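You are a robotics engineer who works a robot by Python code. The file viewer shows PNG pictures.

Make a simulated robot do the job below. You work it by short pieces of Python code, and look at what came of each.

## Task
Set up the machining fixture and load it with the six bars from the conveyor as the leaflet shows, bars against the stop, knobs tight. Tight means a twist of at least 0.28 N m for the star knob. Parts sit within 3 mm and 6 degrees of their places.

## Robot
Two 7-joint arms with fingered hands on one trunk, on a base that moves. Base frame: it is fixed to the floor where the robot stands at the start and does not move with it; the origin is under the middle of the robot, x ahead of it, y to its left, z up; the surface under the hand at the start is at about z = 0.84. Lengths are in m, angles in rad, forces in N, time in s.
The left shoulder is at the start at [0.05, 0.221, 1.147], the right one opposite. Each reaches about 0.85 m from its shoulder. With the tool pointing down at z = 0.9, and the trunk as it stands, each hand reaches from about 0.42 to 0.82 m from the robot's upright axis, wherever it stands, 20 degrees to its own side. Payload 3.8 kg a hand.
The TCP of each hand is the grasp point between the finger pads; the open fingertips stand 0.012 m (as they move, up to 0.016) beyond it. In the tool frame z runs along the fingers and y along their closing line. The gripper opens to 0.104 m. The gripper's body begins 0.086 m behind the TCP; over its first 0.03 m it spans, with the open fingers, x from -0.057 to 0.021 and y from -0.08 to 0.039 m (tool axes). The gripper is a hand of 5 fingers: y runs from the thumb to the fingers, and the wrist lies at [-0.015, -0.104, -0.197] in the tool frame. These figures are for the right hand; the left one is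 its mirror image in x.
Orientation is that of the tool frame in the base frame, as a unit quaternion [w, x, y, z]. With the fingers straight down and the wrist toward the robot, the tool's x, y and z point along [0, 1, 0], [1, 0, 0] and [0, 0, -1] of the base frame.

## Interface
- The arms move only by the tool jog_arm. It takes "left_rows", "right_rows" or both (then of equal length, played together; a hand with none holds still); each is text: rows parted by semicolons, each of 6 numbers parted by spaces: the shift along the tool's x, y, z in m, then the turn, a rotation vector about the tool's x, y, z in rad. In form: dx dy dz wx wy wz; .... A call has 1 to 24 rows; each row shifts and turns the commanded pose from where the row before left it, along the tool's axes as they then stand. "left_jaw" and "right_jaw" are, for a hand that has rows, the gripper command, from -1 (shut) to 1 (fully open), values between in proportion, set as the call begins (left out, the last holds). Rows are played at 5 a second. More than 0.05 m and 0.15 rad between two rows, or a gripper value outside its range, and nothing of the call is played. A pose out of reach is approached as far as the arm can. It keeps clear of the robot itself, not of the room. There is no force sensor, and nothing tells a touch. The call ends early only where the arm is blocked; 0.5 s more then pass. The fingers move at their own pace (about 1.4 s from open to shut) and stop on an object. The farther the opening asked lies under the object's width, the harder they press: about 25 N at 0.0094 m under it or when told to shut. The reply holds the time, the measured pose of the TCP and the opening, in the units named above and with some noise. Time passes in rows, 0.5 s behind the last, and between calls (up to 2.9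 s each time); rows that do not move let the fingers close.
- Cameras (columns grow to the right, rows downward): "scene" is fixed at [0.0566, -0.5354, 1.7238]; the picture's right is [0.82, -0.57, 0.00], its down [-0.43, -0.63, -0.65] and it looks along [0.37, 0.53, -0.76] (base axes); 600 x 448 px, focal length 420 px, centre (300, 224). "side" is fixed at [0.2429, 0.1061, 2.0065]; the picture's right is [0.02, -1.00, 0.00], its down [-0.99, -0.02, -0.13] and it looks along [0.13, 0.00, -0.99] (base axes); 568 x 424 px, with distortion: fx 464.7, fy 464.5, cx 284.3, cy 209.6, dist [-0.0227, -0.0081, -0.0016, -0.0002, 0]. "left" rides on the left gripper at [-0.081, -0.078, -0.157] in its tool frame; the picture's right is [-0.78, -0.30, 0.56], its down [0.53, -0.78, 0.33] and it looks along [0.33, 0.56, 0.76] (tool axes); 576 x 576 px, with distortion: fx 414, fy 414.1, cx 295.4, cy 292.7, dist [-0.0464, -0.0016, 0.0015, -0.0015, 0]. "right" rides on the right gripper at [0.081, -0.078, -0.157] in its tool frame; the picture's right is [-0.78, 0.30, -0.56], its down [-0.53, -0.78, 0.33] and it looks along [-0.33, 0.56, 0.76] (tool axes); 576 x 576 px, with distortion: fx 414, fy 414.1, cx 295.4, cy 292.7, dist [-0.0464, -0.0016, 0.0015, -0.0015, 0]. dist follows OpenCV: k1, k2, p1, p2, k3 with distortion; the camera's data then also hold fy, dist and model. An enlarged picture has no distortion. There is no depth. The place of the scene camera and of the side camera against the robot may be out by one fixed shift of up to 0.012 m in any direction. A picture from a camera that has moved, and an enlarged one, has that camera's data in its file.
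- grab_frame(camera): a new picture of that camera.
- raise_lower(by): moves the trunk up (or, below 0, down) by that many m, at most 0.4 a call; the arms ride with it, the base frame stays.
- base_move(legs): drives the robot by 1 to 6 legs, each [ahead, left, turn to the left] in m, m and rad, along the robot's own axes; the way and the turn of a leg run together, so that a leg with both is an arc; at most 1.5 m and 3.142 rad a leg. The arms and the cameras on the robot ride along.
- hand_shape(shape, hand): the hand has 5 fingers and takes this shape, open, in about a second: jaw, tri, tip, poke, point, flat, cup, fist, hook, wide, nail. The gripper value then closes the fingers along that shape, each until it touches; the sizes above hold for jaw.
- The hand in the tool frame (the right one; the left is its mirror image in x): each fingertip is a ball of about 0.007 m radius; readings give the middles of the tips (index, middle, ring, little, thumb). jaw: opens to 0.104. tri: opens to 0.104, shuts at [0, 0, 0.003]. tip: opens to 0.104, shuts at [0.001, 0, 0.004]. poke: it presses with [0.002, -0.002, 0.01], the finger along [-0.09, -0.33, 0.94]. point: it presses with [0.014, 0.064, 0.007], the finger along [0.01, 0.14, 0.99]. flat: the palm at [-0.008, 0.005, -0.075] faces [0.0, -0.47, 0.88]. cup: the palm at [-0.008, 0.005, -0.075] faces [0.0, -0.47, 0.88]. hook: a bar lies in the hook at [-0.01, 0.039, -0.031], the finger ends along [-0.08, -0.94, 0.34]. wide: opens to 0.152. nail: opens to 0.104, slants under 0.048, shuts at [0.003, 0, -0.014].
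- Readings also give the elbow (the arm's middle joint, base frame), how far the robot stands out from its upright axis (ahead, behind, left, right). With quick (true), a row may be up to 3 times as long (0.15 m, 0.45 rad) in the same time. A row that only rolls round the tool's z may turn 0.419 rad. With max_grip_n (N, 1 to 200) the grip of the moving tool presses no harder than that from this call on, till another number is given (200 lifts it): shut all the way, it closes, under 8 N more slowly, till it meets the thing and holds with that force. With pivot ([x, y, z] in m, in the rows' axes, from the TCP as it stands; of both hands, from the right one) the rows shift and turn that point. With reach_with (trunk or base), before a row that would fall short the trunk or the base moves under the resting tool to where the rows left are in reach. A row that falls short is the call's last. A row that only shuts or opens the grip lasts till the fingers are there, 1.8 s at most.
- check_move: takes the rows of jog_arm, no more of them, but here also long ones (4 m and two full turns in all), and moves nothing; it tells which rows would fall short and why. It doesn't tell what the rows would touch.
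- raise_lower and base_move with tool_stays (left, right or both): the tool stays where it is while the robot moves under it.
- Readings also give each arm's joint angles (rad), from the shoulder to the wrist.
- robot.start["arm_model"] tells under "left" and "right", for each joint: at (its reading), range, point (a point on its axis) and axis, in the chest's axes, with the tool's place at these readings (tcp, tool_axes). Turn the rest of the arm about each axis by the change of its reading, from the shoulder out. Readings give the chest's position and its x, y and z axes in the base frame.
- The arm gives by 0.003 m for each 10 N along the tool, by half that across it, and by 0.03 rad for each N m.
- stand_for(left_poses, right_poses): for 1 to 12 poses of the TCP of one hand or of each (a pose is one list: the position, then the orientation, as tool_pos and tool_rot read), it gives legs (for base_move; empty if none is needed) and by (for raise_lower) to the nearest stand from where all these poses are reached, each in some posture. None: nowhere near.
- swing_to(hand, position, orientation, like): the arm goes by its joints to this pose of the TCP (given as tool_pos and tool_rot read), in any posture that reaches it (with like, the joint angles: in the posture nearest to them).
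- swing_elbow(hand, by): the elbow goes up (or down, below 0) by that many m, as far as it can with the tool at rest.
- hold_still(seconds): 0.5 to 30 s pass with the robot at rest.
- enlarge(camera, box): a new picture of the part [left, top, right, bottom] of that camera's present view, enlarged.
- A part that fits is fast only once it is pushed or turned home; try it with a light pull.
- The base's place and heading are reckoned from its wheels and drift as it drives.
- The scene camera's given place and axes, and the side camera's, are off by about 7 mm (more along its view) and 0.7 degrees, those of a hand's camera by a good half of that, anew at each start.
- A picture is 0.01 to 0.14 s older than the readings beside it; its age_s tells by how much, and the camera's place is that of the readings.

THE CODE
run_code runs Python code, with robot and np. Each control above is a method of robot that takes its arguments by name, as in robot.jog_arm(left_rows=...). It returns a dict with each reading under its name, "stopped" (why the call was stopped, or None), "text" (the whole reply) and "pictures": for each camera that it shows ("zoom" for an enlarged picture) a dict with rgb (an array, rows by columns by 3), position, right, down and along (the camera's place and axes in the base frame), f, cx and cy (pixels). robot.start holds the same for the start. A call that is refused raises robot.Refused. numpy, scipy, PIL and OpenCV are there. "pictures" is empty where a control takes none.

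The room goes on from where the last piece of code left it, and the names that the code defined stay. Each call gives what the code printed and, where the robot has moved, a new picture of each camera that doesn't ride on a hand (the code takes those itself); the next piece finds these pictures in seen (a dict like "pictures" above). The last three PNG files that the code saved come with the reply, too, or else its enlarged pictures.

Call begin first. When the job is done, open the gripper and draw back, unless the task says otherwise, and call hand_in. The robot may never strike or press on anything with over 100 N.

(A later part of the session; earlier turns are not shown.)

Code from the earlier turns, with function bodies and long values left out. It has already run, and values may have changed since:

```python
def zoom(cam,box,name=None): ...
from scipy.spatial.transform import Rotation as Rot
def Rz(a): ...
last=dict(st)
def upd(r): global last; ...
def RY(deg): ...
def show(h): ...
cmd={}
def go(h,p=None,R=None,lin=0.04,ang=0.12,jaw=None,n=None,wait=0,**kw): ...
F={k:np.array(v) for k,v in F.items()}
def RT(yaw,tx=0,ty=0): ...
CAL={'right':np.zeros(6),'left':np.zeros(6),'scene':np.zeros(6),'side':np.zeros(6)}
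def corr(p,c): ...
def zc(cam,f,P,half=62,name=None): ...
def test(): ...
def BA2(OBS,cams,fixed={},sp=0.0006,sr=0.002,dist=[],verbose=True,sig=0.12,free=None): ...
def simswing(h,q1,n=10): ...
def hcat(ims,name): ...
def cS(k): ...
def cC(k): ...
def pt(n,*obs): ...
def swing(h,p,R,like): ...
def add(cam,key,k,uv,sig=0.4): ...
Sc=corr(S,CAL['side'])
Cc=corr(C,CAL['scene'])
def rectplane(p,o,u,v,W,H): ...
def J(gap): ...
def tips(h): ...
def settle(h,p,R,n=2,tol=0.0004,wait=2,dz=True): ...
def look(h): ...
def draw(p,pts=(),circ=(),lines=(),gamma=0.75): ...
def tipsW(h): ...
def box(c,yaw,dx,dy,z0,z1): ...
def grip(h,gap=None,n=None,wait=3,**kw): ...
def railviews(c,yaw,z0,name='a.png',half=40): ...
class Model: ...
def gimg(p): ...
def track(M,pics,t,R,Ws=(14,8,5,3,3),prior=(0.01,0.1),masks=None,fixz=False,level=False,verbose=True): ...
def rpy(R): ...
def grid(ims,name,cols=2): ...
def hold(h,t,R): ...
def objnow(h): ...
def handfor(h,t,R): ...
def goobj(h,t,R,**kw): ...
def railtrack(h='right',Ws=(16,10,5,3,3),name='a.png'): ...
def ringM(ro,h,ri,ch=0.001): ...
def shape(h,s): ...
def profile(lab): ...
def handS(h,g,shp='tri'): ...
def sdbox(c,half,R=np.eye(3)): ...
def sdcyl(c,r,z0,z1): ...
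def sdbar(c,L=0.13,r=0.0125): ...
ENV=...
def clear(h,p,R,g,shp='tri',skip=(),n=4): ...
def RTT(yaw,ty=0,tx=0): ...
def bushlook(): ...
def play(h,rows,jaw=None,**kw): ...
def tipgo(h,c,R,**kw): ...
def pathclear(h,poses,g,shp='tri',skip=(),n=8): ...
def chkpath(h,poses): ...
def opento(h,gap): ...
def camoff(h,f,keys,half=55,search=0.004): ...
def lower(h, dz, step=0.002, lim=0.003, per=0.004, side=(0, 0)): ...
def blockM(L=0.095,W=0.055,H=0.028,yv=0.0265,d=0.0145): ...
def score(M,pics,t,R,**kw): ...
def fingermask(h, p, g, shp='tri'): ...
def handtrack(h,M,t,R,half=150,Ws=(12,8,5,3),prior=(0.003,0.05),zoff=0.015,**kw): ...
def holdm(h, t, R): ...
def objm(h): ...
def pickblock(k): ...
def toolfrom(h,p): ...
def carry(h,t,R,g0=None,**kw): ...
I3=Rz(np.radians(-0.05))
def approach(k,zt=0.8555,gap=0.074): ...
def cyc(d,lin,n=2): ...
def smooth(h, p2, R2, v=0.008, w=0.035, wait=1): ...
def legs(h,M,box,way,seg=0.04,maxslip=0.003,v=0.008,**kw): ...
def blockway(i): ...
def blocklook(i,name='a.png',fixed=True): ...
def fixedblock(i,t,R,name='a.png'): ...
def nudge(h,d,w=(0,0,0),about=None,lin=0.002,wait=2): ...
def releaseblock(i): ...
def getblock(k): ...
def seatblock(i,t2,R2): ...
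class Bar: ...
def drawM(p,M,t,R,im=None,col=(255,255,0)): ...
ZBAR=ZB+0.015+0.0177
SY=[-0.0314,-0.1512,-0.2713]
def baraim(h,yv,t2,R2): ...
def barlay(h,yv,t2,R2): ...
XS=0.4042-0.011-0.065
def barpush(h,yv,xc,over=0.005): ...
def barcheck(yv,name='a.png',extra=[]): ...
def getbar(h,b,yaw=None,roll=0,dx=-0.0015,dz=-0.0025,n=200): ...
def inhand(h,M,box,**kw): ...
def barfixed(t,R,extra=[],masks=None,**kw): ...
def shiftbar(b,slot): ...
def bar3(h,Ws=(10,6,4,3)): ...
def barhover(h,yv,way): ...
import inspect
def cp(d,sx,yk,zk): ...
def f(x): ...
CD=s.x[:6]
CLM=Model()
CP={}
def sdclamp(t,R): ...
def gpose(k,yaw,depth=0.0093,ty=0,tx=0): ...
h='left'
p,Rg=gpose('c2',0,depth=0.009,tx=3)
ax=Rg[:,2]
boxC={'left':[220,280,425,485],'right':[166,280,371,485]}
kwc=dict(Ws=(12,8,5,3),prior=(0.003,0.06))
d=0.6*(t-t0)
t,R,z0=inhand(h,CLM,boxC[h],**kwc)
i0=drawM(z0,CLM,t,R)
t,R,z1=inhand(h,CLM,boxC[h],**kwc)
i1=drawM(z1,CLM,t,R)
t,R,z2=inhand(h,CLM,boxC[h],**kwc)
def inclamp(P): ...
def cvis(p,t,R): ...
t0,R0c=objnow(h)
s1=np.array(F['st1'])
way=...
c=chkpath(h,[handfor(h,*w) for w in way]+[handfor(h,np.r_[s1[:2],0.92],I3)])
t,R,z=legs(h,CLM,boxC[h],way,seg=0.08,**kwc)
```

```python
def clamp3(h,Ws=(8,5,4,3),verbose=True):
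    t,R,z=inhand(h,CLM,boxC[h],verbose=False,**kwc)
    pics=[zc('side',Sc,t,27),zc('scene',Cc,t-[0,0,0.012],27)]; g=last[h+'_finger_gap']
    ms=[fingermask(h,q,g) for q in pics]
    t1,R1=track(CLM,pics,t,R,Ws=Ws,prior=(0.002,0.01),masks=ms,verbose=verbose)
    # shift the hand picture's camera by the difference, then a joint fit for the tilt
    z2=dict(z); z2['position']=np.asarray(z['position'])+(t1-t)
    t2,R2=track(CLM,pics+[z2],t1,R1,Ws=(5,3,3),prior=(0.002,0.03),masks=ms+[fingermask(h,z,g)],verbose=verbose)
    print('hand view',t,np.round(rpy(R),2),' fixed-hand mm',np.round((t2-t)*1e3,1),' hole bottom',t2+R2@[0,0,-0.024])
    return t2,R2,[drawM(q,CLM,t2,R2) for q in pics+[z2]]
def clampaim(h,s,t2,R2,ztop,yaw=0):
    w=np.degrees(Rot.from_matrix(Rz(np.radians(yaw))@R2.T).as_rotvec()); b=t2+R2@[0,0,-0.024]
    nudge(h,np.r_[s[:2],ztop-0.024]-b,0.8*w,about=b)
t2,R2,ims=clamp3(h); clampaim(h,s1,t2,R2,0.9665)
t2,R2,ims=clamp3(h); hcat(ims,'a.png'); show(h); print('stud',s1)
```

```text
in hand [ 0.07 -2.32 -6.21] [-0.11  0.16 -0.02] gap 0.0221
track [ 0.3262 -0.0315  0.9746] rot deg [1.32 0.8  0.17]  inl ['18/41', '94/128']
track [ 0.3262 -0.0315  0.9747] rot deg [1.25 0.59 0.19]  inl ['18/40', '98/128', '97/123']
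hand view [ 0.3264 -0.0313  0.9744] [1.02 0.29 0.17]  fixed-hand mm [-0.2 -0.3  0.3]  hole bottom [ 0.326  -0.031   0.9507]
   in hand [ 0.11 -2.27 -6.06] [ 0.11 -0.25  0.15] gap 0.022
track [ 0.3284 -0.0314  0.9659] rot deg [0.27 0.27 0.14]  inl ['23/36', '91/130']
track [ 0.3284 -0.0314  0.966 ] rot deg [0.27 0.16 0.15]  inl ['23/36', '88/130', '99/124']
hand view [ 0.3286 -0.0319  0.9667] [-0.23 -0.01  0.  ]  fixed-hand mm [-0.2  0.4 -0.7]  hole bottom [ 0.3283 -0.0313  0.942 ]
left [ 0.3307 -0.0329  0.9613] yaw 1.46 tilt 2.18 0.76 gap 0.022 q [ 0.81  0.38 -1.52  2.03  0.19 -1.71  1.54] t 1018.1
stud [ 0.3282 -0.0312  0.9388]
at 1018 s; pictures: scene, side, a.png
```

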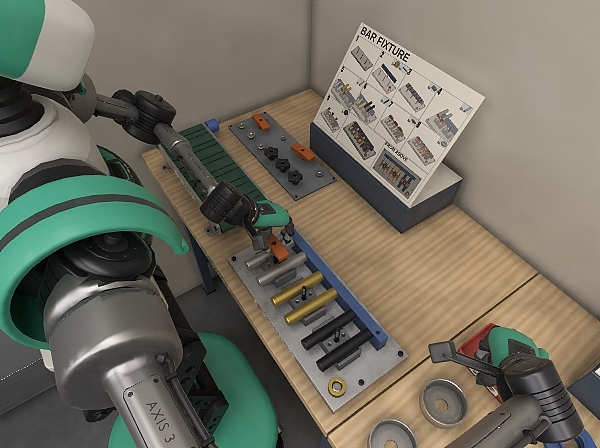

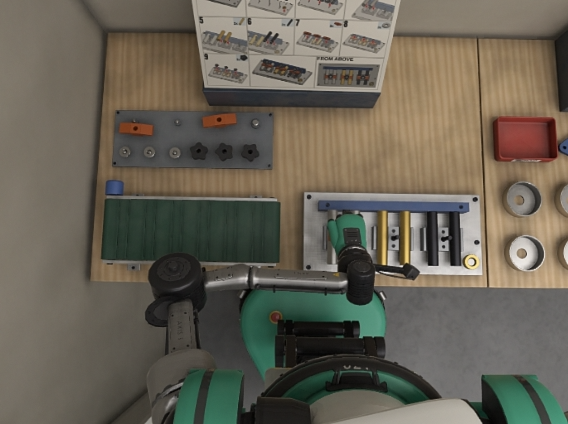

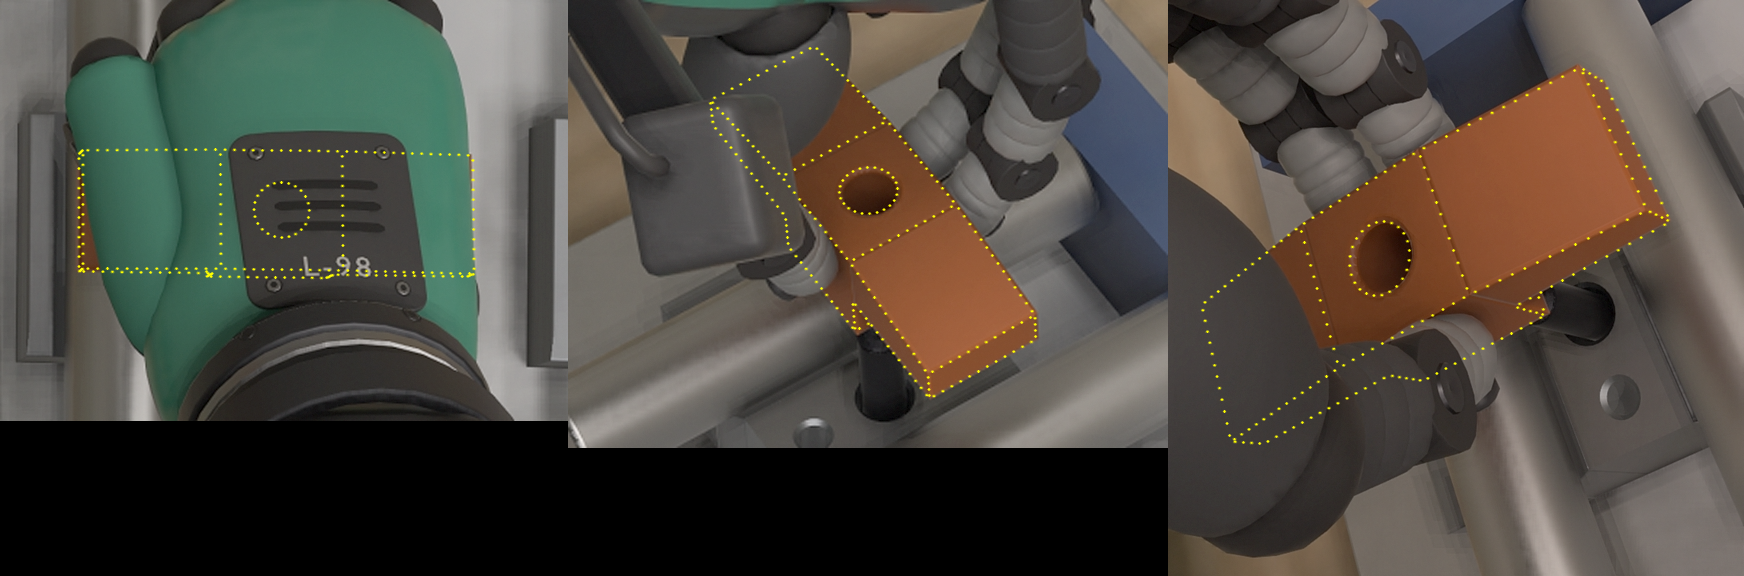

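```python
ok=lower(h,0.010,step=0.0015,per=0.0033,lim=0.003); t2,R2,ims=clamp3(h,verbose=False); print(ok,t2,rpy(R2)); hcat(ims,'a.png')
```

```text
down 0.0033 z 0.9549 lag -0.0031 gap 0.0218 [ 0.3302 -0.0323]
  down 0.0066 z 0.9532 lag -0.0015 gap 0.0215 [ 0.33   -0.0332]
  down 0.0099 z 0.9497 lag -0.0017 gap 0.0215 [ 0.3307 -0.0319]
  down 0.0100 z 0.9496 lag -0.0017 gap 0.0215 [ 0.3306 -0.0317]
   in hand [ 0.03 -2.49 -6.02] [-0.23 -0.15  0.74] gap 0.0215
hand view [ 0.3277 -0.0303  0.9551] [-0.35 -0.27 -0.61]  fixed-hand mm [ 0.9 -0.2 -0.4]  hole bottom [ 0.3287 -0.0305  0.9307]
True [ 0.3286 -0.0305  0.9547] [ 0.1152 -0.1158 -0.7635]
at 1022 s; pictures: scene, side, a.png
```

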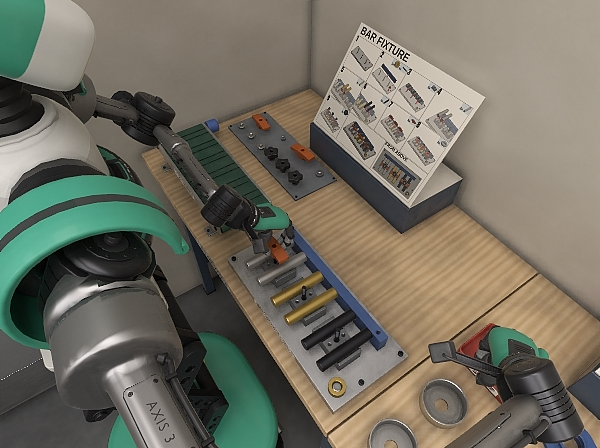

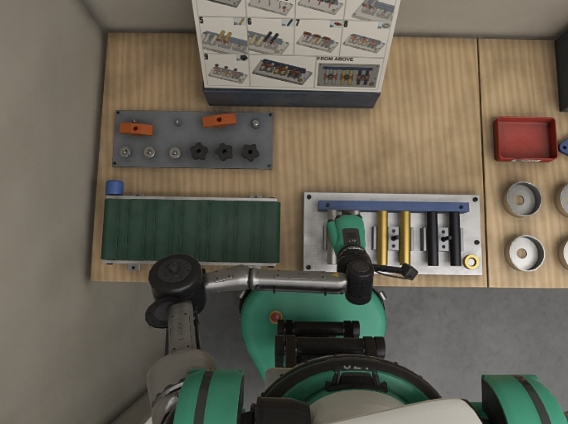

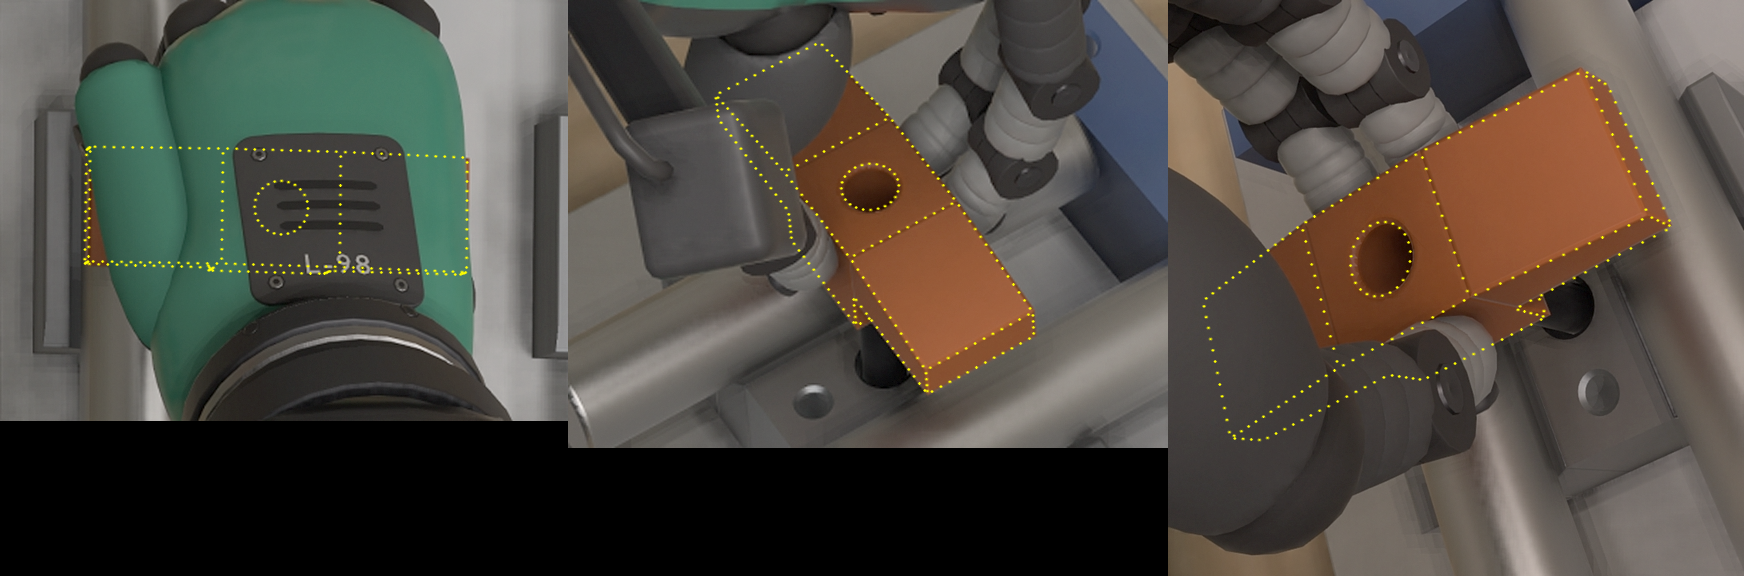

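```python
nudge(h,[-0.0002,-0.0004,0],(0,0,2.0),about=t2)
ok=lower(h,0.028,step=0.003,per=0.007,lim=0.004); t2,R2,ims=clamp3(h,verbose=False); print(ok,t2,rpy(R2))
if ok: ok=lower(h,t2[2]-0.9215+0.002,step=0.0012,per=0.0024,lim=0.002); t2,R2,ims=clamp3(h,verbose=False); print(ok,t2,rpy(R2))
hcat(ims,'a.png')
```

```text
down 0.0070 z 0.9421 lag -0.0012 gap 0.0215 [ 0.3306 -0.0315]
  down 0.0140 z 0.9367 lag 0.0004 gap 0.0215 [ 0.33   -0.0335]
  down 0.0210 z 0.9309 lag 0.0016 gap 0.0215 [ 0.3293 -0.0314]
  down 0.0280 z 0.9228 lag 0.0005 gap 0.0215 [ 0.3295 -0.0327]
   in hand [-0.21 -2.21 -5.5 ] [ 0.11  0.21 -0.82] gap 0.0215
hand view [ 0.3283 -0.0306  0.9277] [-0.11 -0.2   1.82]  fixed-hand mm [-0.2 -1.1 -1.2]  hole bottom [ 0.3281 -0.0316  0.9025]
True [ 0.3281 -0.0317  0.9265] [0.255  0.0171 2.0378]
  down 0.0024 z 0.9201 lag -0.0003 gap 0.0215 [ 0.3293 -0.0322]
  down 0.0048 z 0.9193 lag 0.0013 gap 0.0215 [ 0.3297 -0.0324]
  down 0.0070 z 0.9166 lag 0.0008 gap 0.0214 [ 0.331  -0.0323]
   in hand [-0.24 -2.23 -6.  ] [ 0.29  0.68 -0.11] gap 0.0214
hand view [ 0.3281 -0.0321  0.9231] [0.53 0.19 1.9 ]  fixed-hand mm [-0.7  0.1 -0.5]  hole bottom [ 0.3272 -0.0317  0.8987]
True [ 0.3274 -0.032   0.9227] [0.6767 0.3979 1.9634]
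at 1029 s; pictures: scene, side, a.png
```

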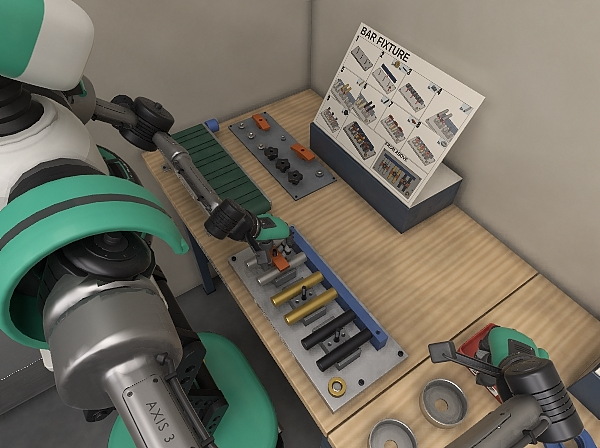

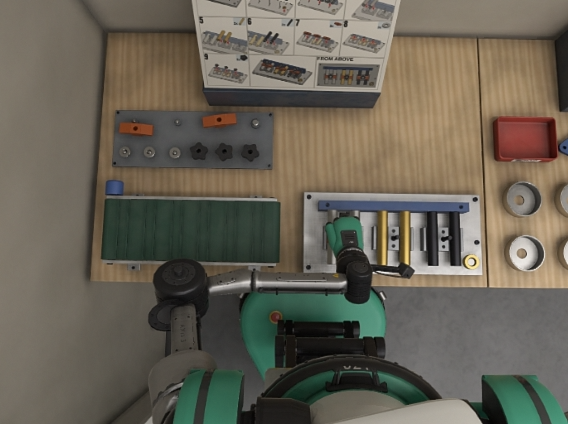

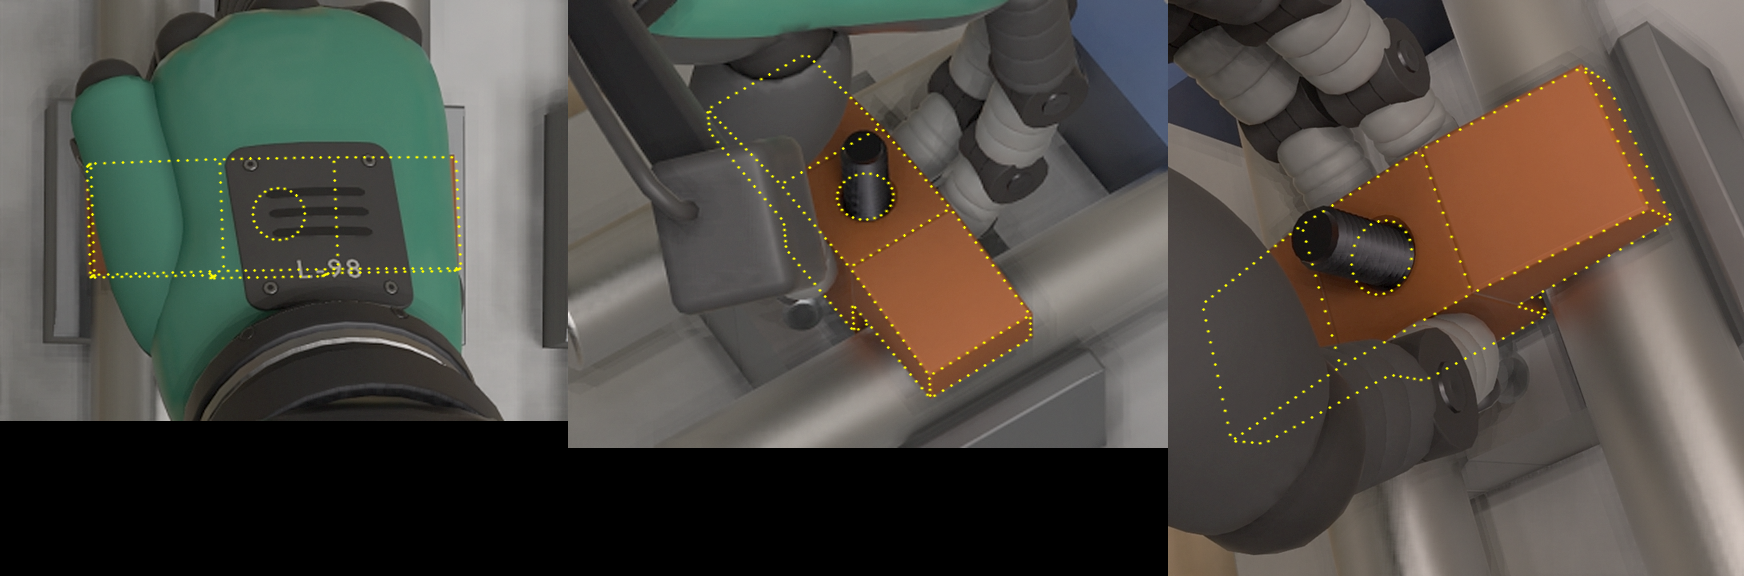

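```python
lower(h,0.001,step=0.001,per=0.001)
play(h,[np.zeros(6)]*3,J(0.030),max_grip_n=6); opento(h,0.037)
go(h,cmd[h][0]+[0,0,0.045],lin=0.008); go(h,(0.44,0.16,1.02),RY(0))
def clampfixed(t,R,**kw):
    pics=[zc('side',Sc,t,27),zc('scene',Cc,t-[0,0,0.005],27)]
    t2,R2=track(CLM,pics,t,R,Ws=(8,5,4,3),**{'prior':(0.002,0.03),**kw}); return t2,R2,[drawM(q,CLM,t2,R2) for q in pics]
t2,R2,ims=clampfixed(np.r_[s1[:2],0.9215],I3); hcat(ims,'a.png'); ENV['C1']=sdclamp(t2,R2)
for s_ in (1,-1): barfixed(np.array([XS,SY[0]+s_*0.027,ZBAR]),np.eye(3),level=True)
CP['c3']=clampfixed(*CP['c3'])[:2]; CP['c1']=clampfixed(*CP['c1'])[:2]
for g in (0.036,0.034):
  for tx in (0,-5,-8,-11,-14):
    p,Rg=gpose('c3',0,depth=0.010,tx=tx); print(g,tx,clear(h,p,Rg,g,skip=('c3',),n=3),pathclear(h,[(p-0.06*Rg[:,2],Rg),(p,Rg)],g,skip=('c3',)),pathclear(h,[(p+[0,0,0.03],Rg),(p,Rg)],0.022,skip=('c3',)))
```

```text
down 0.0010 z 0.9161 lag 0.0005 gap 0.0220 [ 0.3308 -0.0326]
left tri gap 0.0361 [[-0.009, 0.0261, 0.0042], [0.0076, 0.0252, 0.0038], [0.0253, -0.0068, -0.0557], [0.0369, -0.008, -0.0617], [0.0007, -0.0249, 0.003]]
track [ 0.3271 -0.0318  0.9222] rot deg [0.29 0.19 1.18]  inl ['188/230', '175/231']
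track [ 0.3286 -0.0044  0.8951] rot deg [ 0.    0.   -0.27]  inl ['132/166', '120/166']
track [ 0.3286 -0.0583  0.8949] rot deg [ 0.    0.   -0.27]  inl ['110/166', '124/166']
track [0.6199 0.2777 0.8807] rot deg [ 0.49 -0.11  8.12]  inl ['162/223', '169/233']
track [0.5959 0.4891 0.8752] rot deg [-0.56  0.36 -4.06]  inl ['172/231', '40/232']
0.036 0 [(-5.2, 'lbox'), (5.2, 'leaflet'), (14.7, 'tray')] (-5.2, 'lbox') (-0.2, 'lbox')
0.036 -5 [(-1.7, 'lbox'), (10.3, 'leaflet'), (12.8, 'tray')] (-1.7, 'lbox') (3.3, 'lbox')
0.036 -8 [(0.6, 'lbox'), (11.5, 'tray'), (11.6, 'leaflet')] (0.6, 'lbox') (5.5, 'lbox')
0.036 -11 [(3.0, 'lbox'), (10.1, 'tray'), (12.1, 'k2')] (3.0, 'lbox') (7.9, 'lbox')
0.036 -14 [(5.6, 'lbox'), (8.8, 'tray'), (10.2, 'k2')] (5.6, 'lbox') (10.4, 'lbox')
0.034 0 [(-4.5, 'lbox'), (5.5, 'leaflet'), (14.7, 'tray')] (-4.5, 'lbox') (-0.2, 'lbox')
0.034 -5 [(-0.9, 'lbox'), (10.6, 'leaflet'), (12.9, 'tray')] (-0.9, 'lbox') (3.3, 'lbox')
0.034 -8 [(1.3, 'lbox'), (11.6, 'tray'), (12.1, 'leaflet')] (1.3, 'lbox') (5.5, 'lbox')
0.034 -11 [(3.7, 'lbox'), (10.3, 'tray'), (12.9, 'k2')] (3.7, 'lbox') (7.9, 'lbox')
0.034 -14 [(6.3, 'lbox'), (9.0, 'tray'), (11.0, 'k2')] (6.3, 'lbox') (10.4, 'lbox')
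at 1035 s; pictures: scene, side, a.png
```

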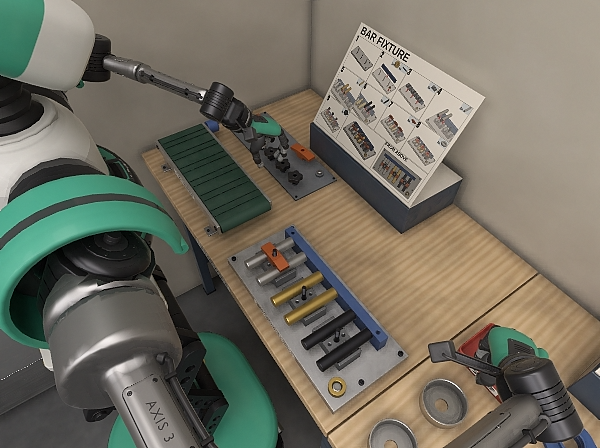

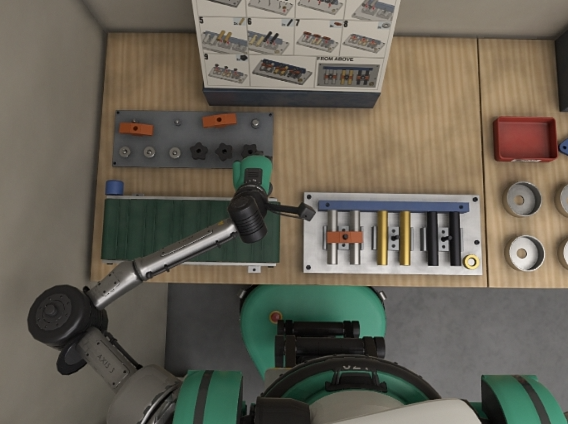

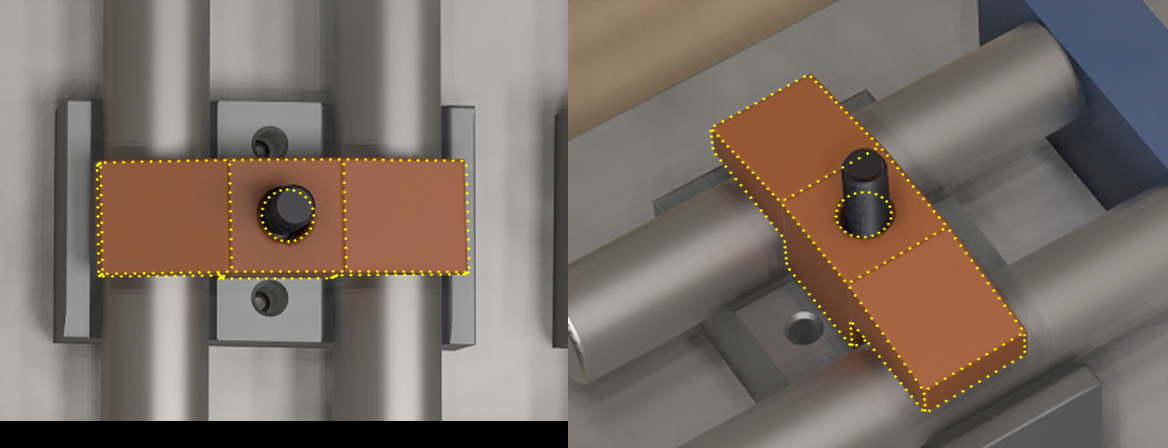

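```python
CP['c1']=(np.array([0.5968,0.4898,0.8728]),Rz(np.radians(-3.92)))
def clampover(h,k,p,Rg,g,up=0.09):
    ax=Rg[:,2]; way=[(p-up*ax,Rg),(p,Rg)]; c=chkpath(h,way); pc=pathclear(h,[cmd[h]]+way,g,skip=(k,)); print(c,pc); assert c.startswith('every') and pc[0]>2
    go(h,p-up*ax,Rg,jaw=J(g),max_grip_n=200); go(h,p-0.03*ax,Rg,lin=0.02,wait=3); settle(h,p-0.03*ax,Rg,n=1); show(h); tips(h)
    z=corr(zoom(h,boxC[h]),CAL[h]); t0,R0c=CP[k]
    t,R=track(CLM,[z],t0,R0c,Ws=(10,6,4,3),prior=(0.002,0.01),masks=[fingermask(h,z,g)]); print('off',t-t0)
    hcat([drawM(z,CLM,t,R),draw(zc('scene',Cc,t0+[0.02,0,0.02],35)),draw(zc('side',Sc,t0+[0.03,0,0.03],35))],'a.png'); return t,R
p,Rg=gpose('c3',0,depth=0.0115,tx=-12.5); ax=Rg[:,2]
t,R=clampover(h,'c3',p,Rg,0.035)
```

```text
every row is in reach (4.6, 'lbox')
left [0.6116 0.2774 0.9019] yaw 8.32 tilt 2.24 -12.86 gap 0.0353 q [ 0.84  0.75 -1.26  1.28  0.24 -0.67  1.23] t 1039.0
left tri gap 0.0353 [[-0.0085, 0.0252, 0.0038], [0.0076, 0.0252, 0.0038], [0.0253, -0.0068, -0.0557], [0.0369, -0.008, -0.0617], [0.0001, -0.0241, 0.0029]]
track [0.6214 0.2781 0.8816] rot deg [ 0.33 -0.9   7.75]  inl ['147/190']
off [0.0015 0.0004 0.0009]
at 1039 s; pictures: scene, side, a.png
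```

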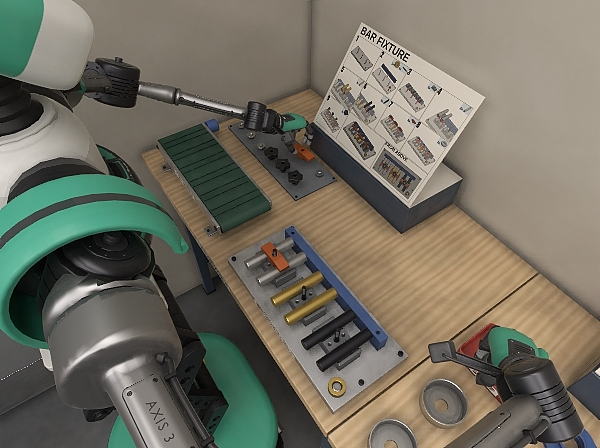

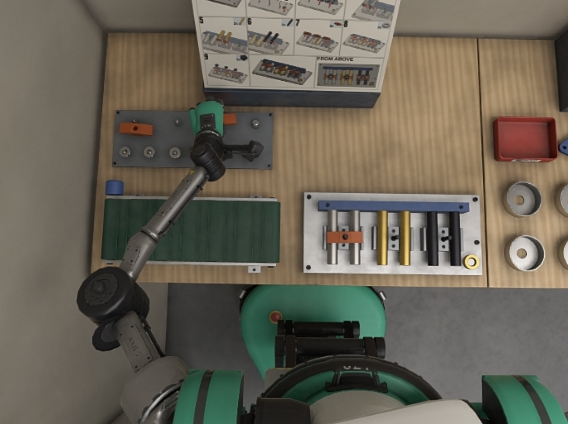

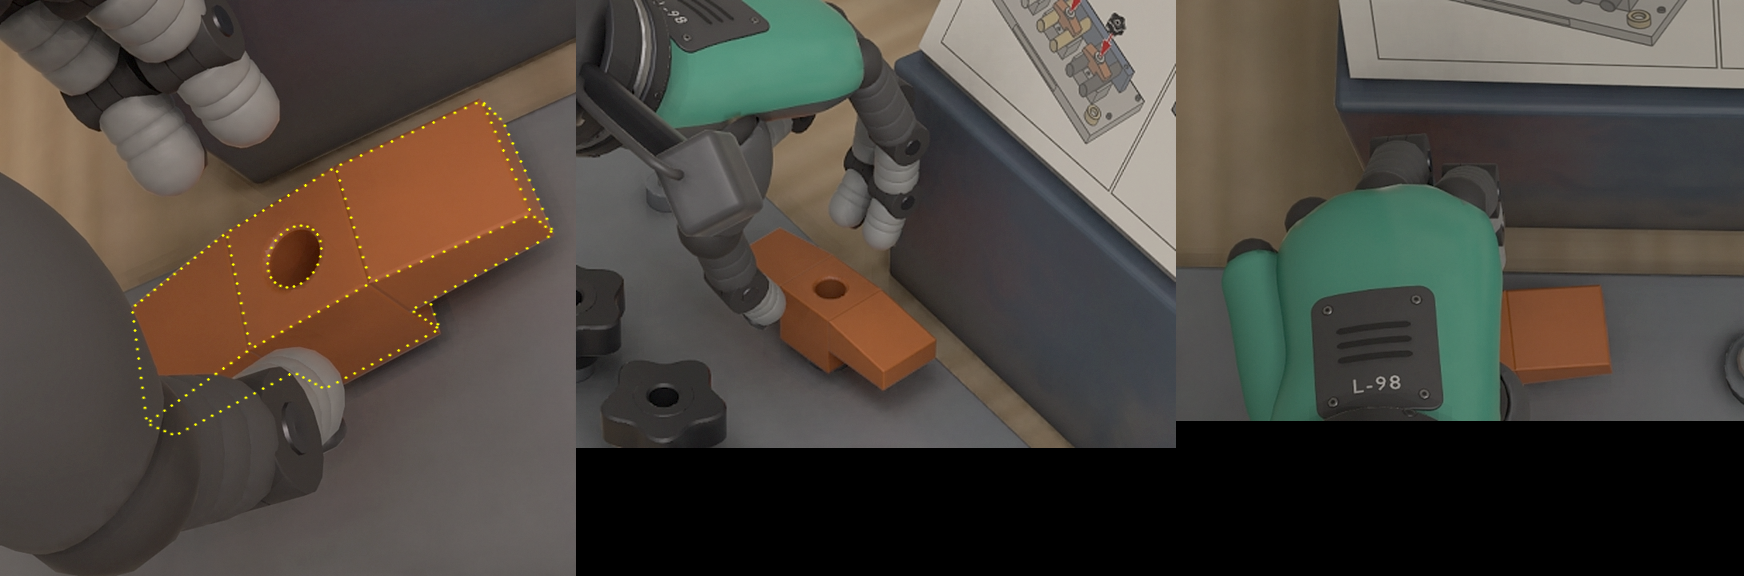

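```python
def clampgrip(h,k,p,Rg,t,R,n=14,lift=(0,0,0.010),fac=0.6):
    ax=Rg[:,2]; d=fac*(t-CP[k][0])
    go(h,cmd[h][0]+0.03*ax+d,lin=0.006,wait=3); settle(h,p+d,Rg,n=1); show(h)
    holdm(h,t,R); t,R,z0=inhand(h,CLM,boxC[h],**kwc); i0=drawM(z0,CLM,t,R)
    grip(h,n=n,wait=4); t,R,z1=inhand(h,CLM,boxC[h],**kwc); i1=drawM(z1,CLM,t,R)
    go(h,cmd[h][0]+lift,lin=0.003,wait=2); t,R,z2=inhand(h,CLM,boxC[h],**kwc)
    upd(robot.hold_still(seconds=3)); t,R,z2=inhand(h,CLM,boxC[h],**kwc); tips(h)
    hcat([i0,i1,drawM(z2,CLM,t,R)],'a.png'); ENV.pop(k,None)
clampgrip(h,'c3',p,Rg,t,R,n=13)
```

```text
left [0.6198 0.2776 0.873 ] yaw 7.75 tilt 2.03 -11.99 gap 0.0353 q [ 0.83  0.67 -1.27  1.13  0.23 -0.59  1.21] t 1041.4
track [0.6191 0.278  0.8826] rot deg [-0.1   0.19  7.88]  inl ['116/147']
   in hand [ -0.67   2.14 -10.11] [ 1.21 -0.16 -0.17] gap 0.0353
left tri gap 0.0231 [[-0.0086, 0.0192, 0.0039], [0.01, 0.0184, 0.0028], [0.0246, -0.0053, -0.0643], [0.0369, -0.0068, -0.0701], [-0.0001, -0.018, 0.0032]]
track [0.6184 0.278  0.8827] rot deg [ 0.03 -1.    7.99]  inl ['100/129']
   in hand [ -0.64   1.49 -10.23] [-1.22 -0.01 -0.08] gap 0.0231
track [0.6177 0.2796 0.8921] rot deg [ 0.43 -2.16  7.65]  inl ['96/129']
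   in hand [ -0.69   1.   -10.17] [-1.08  0.11  0.41] gap 0.0226
track [0.6181 0.2797 0.8916] rot deg [ 0.49 -2.07  7.68]  inl ['100/129']
   in hand [ -0.68   1.01 -10.14] [ 0.05  0.09 -0.01] gap 0.0226
left tri gap 0.0226 [[-0.0086, 0.0173, 0.0042], [0.01, 0.0184, 0.0028], [0.0252, -0.0039, -0.0662], [0.0369, -0.0068, -0.0701], [-0.0001, -0.018, 0.0032]]
at 1048 s; pictures: scene, side, a.png
```

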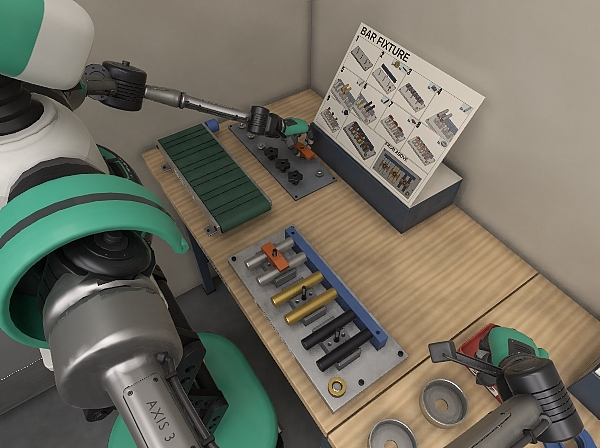

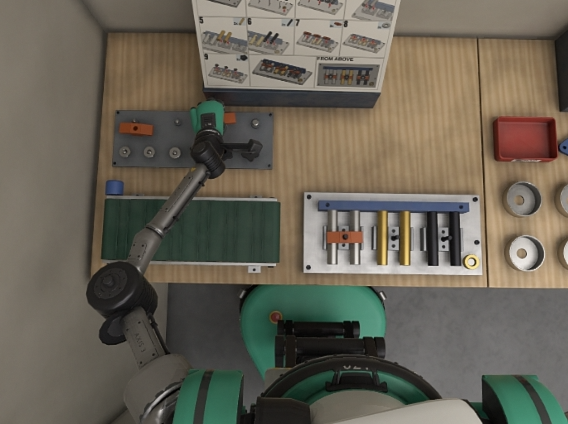

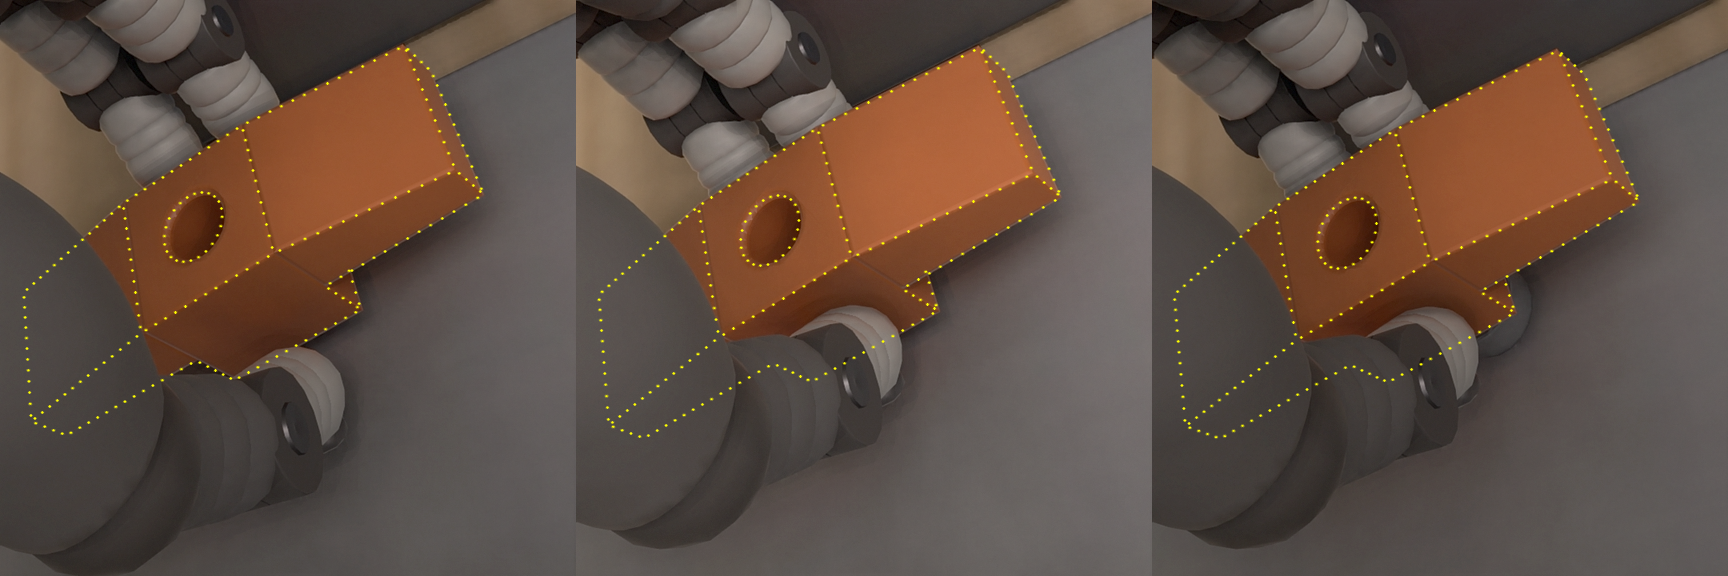

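```python
t0,R0c=objnow(h); s2=np.array(F['st2']); s3=np.array(F['st3'])
way=[(t0+[-0.006,0,0.03],R0c),(np.array([0.57,0.24,0.945]),I3),(np.array([0.50,0.05,0.95]),I3),(np.array([0.45,-0.10,0.975]),I3),(np.r_[s2[:2],0.975],I3)]
P=[handfor(h,*w) for w in way]+[handfor(h,np.r_[s2[:2],0.92],Rz(0.04))]
c=chkpath(h,P); pc=pathclear(h,P,0.023); print(c,pc,clear(h,*P[-1],0.023),clear(h,*P[-1],0.036))
if c.startswith('every') and pc[0]>0:
    t,R,z=legs(h,CLM,boxC[h],way,seg=0.08,**kwc); show(h)
    t2,R2,ims=clamp3(h); hcat(ims,'a.png')
```

```text
every row is in reach (2.4, 'B2L') [(2.4, 'B2L'), (2.9, 'b2'), (4.4, 'B2R'), (4.9, 'st2')] [(1.8, 'b2'), (2.9, 'B2L'), (5.3, 'B2R'), (11.3, 'st2')]
   in hand [ -0.63   1.06 -10.02] [-0.73  0.    0.08] gap 0.0226
   in hand [-0.48  1.16 -9.57] [-0.65 -0.21  0.2 ] gap 0.0224
   in hand [-0.52  1.02 -9.76] [-0.    0.12 -0.17] gap 0.0224
   in hand [-0.5   0.95 -9.73] [ 0.2   0.1  -0.08] gap 0.0224
   in hand [-0.51  0.97 -9.66] [-0.08  0.05  0.03] gap 0.0224
   in hand [-0.5   1.02 -9.65] [-0.62 -0.14  0.13] gap 0.0224
   in hand [-0.55  0.9  -9.8 ] [ 0.33  0.19 -0.03] gap 0.0224
   in hand [-0.52  0.96 -9.69] [-0.11 -0.02  0.01] gap 0.0224
   in hand [-0.61  1.08 -9.62] [ 0.33 -0.76 -0.94] gap 0.0226
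   in hand [-0.52  1.08 -9.6 ] [-1.01 -0.39  0.78] gap 0.0226
left [ 0.3246 -0.1538  0.9624] yaw -0.49 tilt 0.85 -8.84 gap 0.0226 q [ 0.74 -0.01 -1.57  1.71 -0.07 -1.73  1.55] t 1071.9
   in hand [-0.51  1.07 -9.6 ] [ 0.11  0.07 -0.03] gap 0.0226
track [ 0.326  -0.1524  0.9713] rot deg [-0.14  0.19 -0.32]  inl ['34/38', '96/139']
track [ 0.326  -0.1524  0.9712] rot deg [ 0.23 -0.08 -0.28]  inl ['34/38', '101/139', '97/124']
hand view [ 0.3257 -0.1522  0.9742] [-0.14 -0.92 -0.68]  fixed-hand mm [ 0.3 -0.2 -3. ]  hole bottom [ 0.3261 -0.1523  0.9472]
at 1072 s; pictures: scene, side, a.png
```

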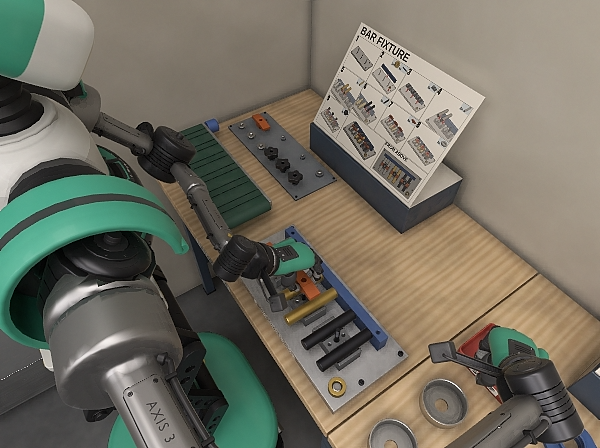

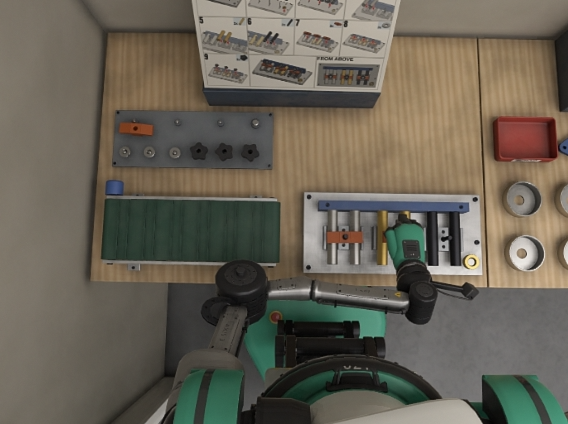

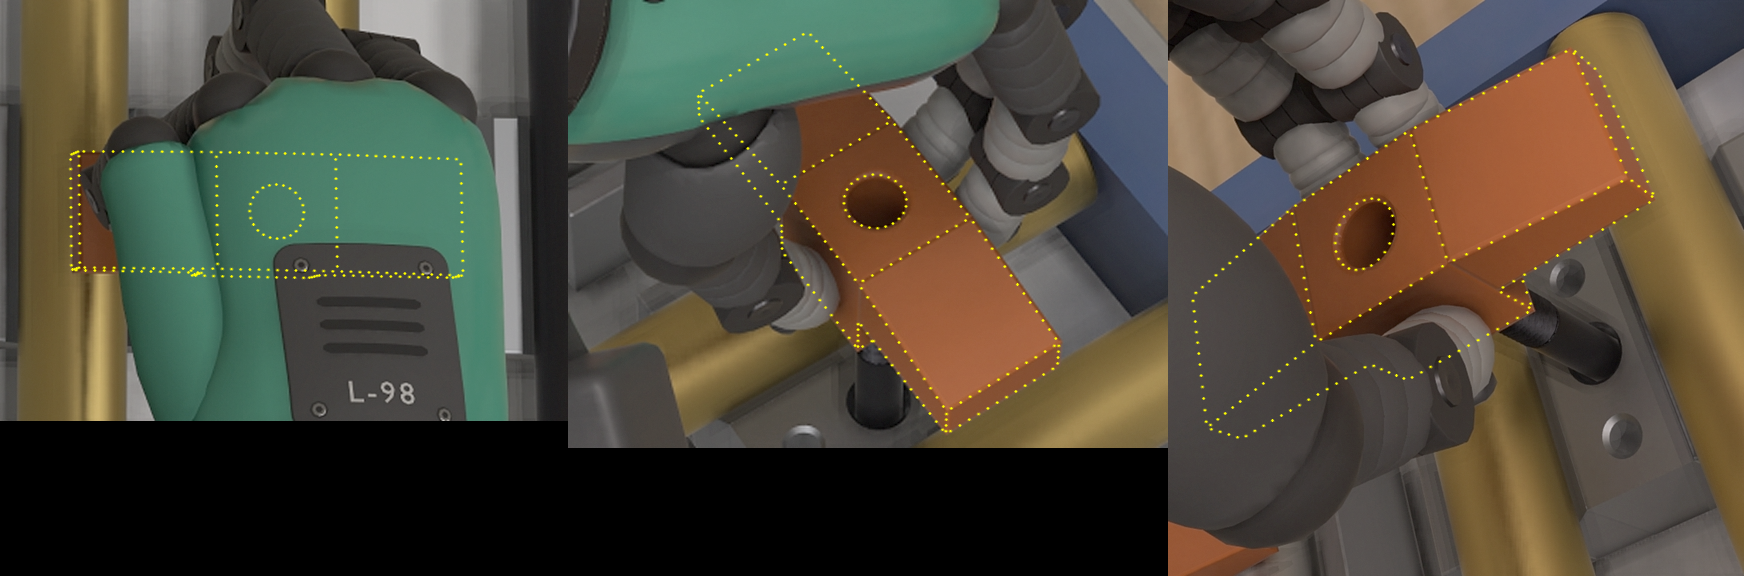

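```python
def clampon(h,s,t2,R2,yaw=1.5):
    for i in range(3):
        clampaim(h,s,t2,R2,0.9665,yaw); t2,R2,ims=clamp3(h,verbose=False); e=(t2+R2@[0,0,-0.024]-s)[:2]; print('err mm',e*1e3,np.round(rpy(R2),1))
        if np.linalg.norm(e)<0.0006: break
    assert np.linalg.norm(e)<0.001
    ok=lower(h,0.010,step=0.0015,per=0.0034,lim=0.003); t2,R2,ims=clamp3(h,verbose=False); print(ok,t2,rpy(R2)); hcat(ims,'a.png'); return t2,R2
t2,R2=clampon(h,s2,t2,R2,yaw=0.5)
```

```text
in hand [-0.45  1.1  -9.61] [-0.35  0.02  0.31] gap 0.022
hand view [ 0.3277 -0.1516  0.9684] [-0.08 -1.1  -0.46]  fixed-hand mm [-0.4 -0.7  0.4]  hole bottom [ 0.3276 -0.1523  0.9448]
err mm [-0.5012 -0.9165] [ 0.2 -0.7 -0.3]
   in hand [ 0.35  1.89 -7.88] [-0.47  0.31  1.67] gap 0.0219
hand view [ 0.329  -0.1495  0.9648] [ 0.05 -1.32 -1.54]  fixed-hand mm [-0.8 -0.6  0.6]  hole bottom [ 0.3283 -0.1503  0.9414]
err mm [0.2406 1.0532] [-0.4 -0.3 -1.6]
   in hand [-0.25  1.17 -9.91] [ 1.09 -0.66 -0.33] gap 0.023
hand view [ 0.3285 -0.1512  0.9673] [-0.35  0.24  0.21]  fixed-hand mm [-0.6 -0.3  0. ]  hole bottom [ 0.3277 -0.1516  0.9433]
err mm [-0.3145 -0.2775] [-0.4  0.6  0.2]
  down 0.0034 z 0.9528 lag -0.0012 gap 0.0229 [ 0.3279 -0.1522]
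  down 0.0068 z 0.9514 lag 0.0008 gap 0.0229 [ 0.3286 -0.1519]
  down 0.0100 z 0.9466 lag -0.0008 gap 0.0229 [ 0.328 -0.151]
   in hand [-0.68  0.91 -9.8 ] [-0.42  0.46 -1.69] gap 0.0229
hand view [ 0.3291 -0.1512  0.9572] [-0.12 -0.32  1.92]  fixed-hand mm [-0.7 -1.1 -0.1]  hole bottom [ 0.3284 -0.1525  0.9331]
True [ 0.3284 -0.1524  0.9571] [-0.2586  0.11    1.8322]
at 1078 s; pictures: scene, side, a.png
```

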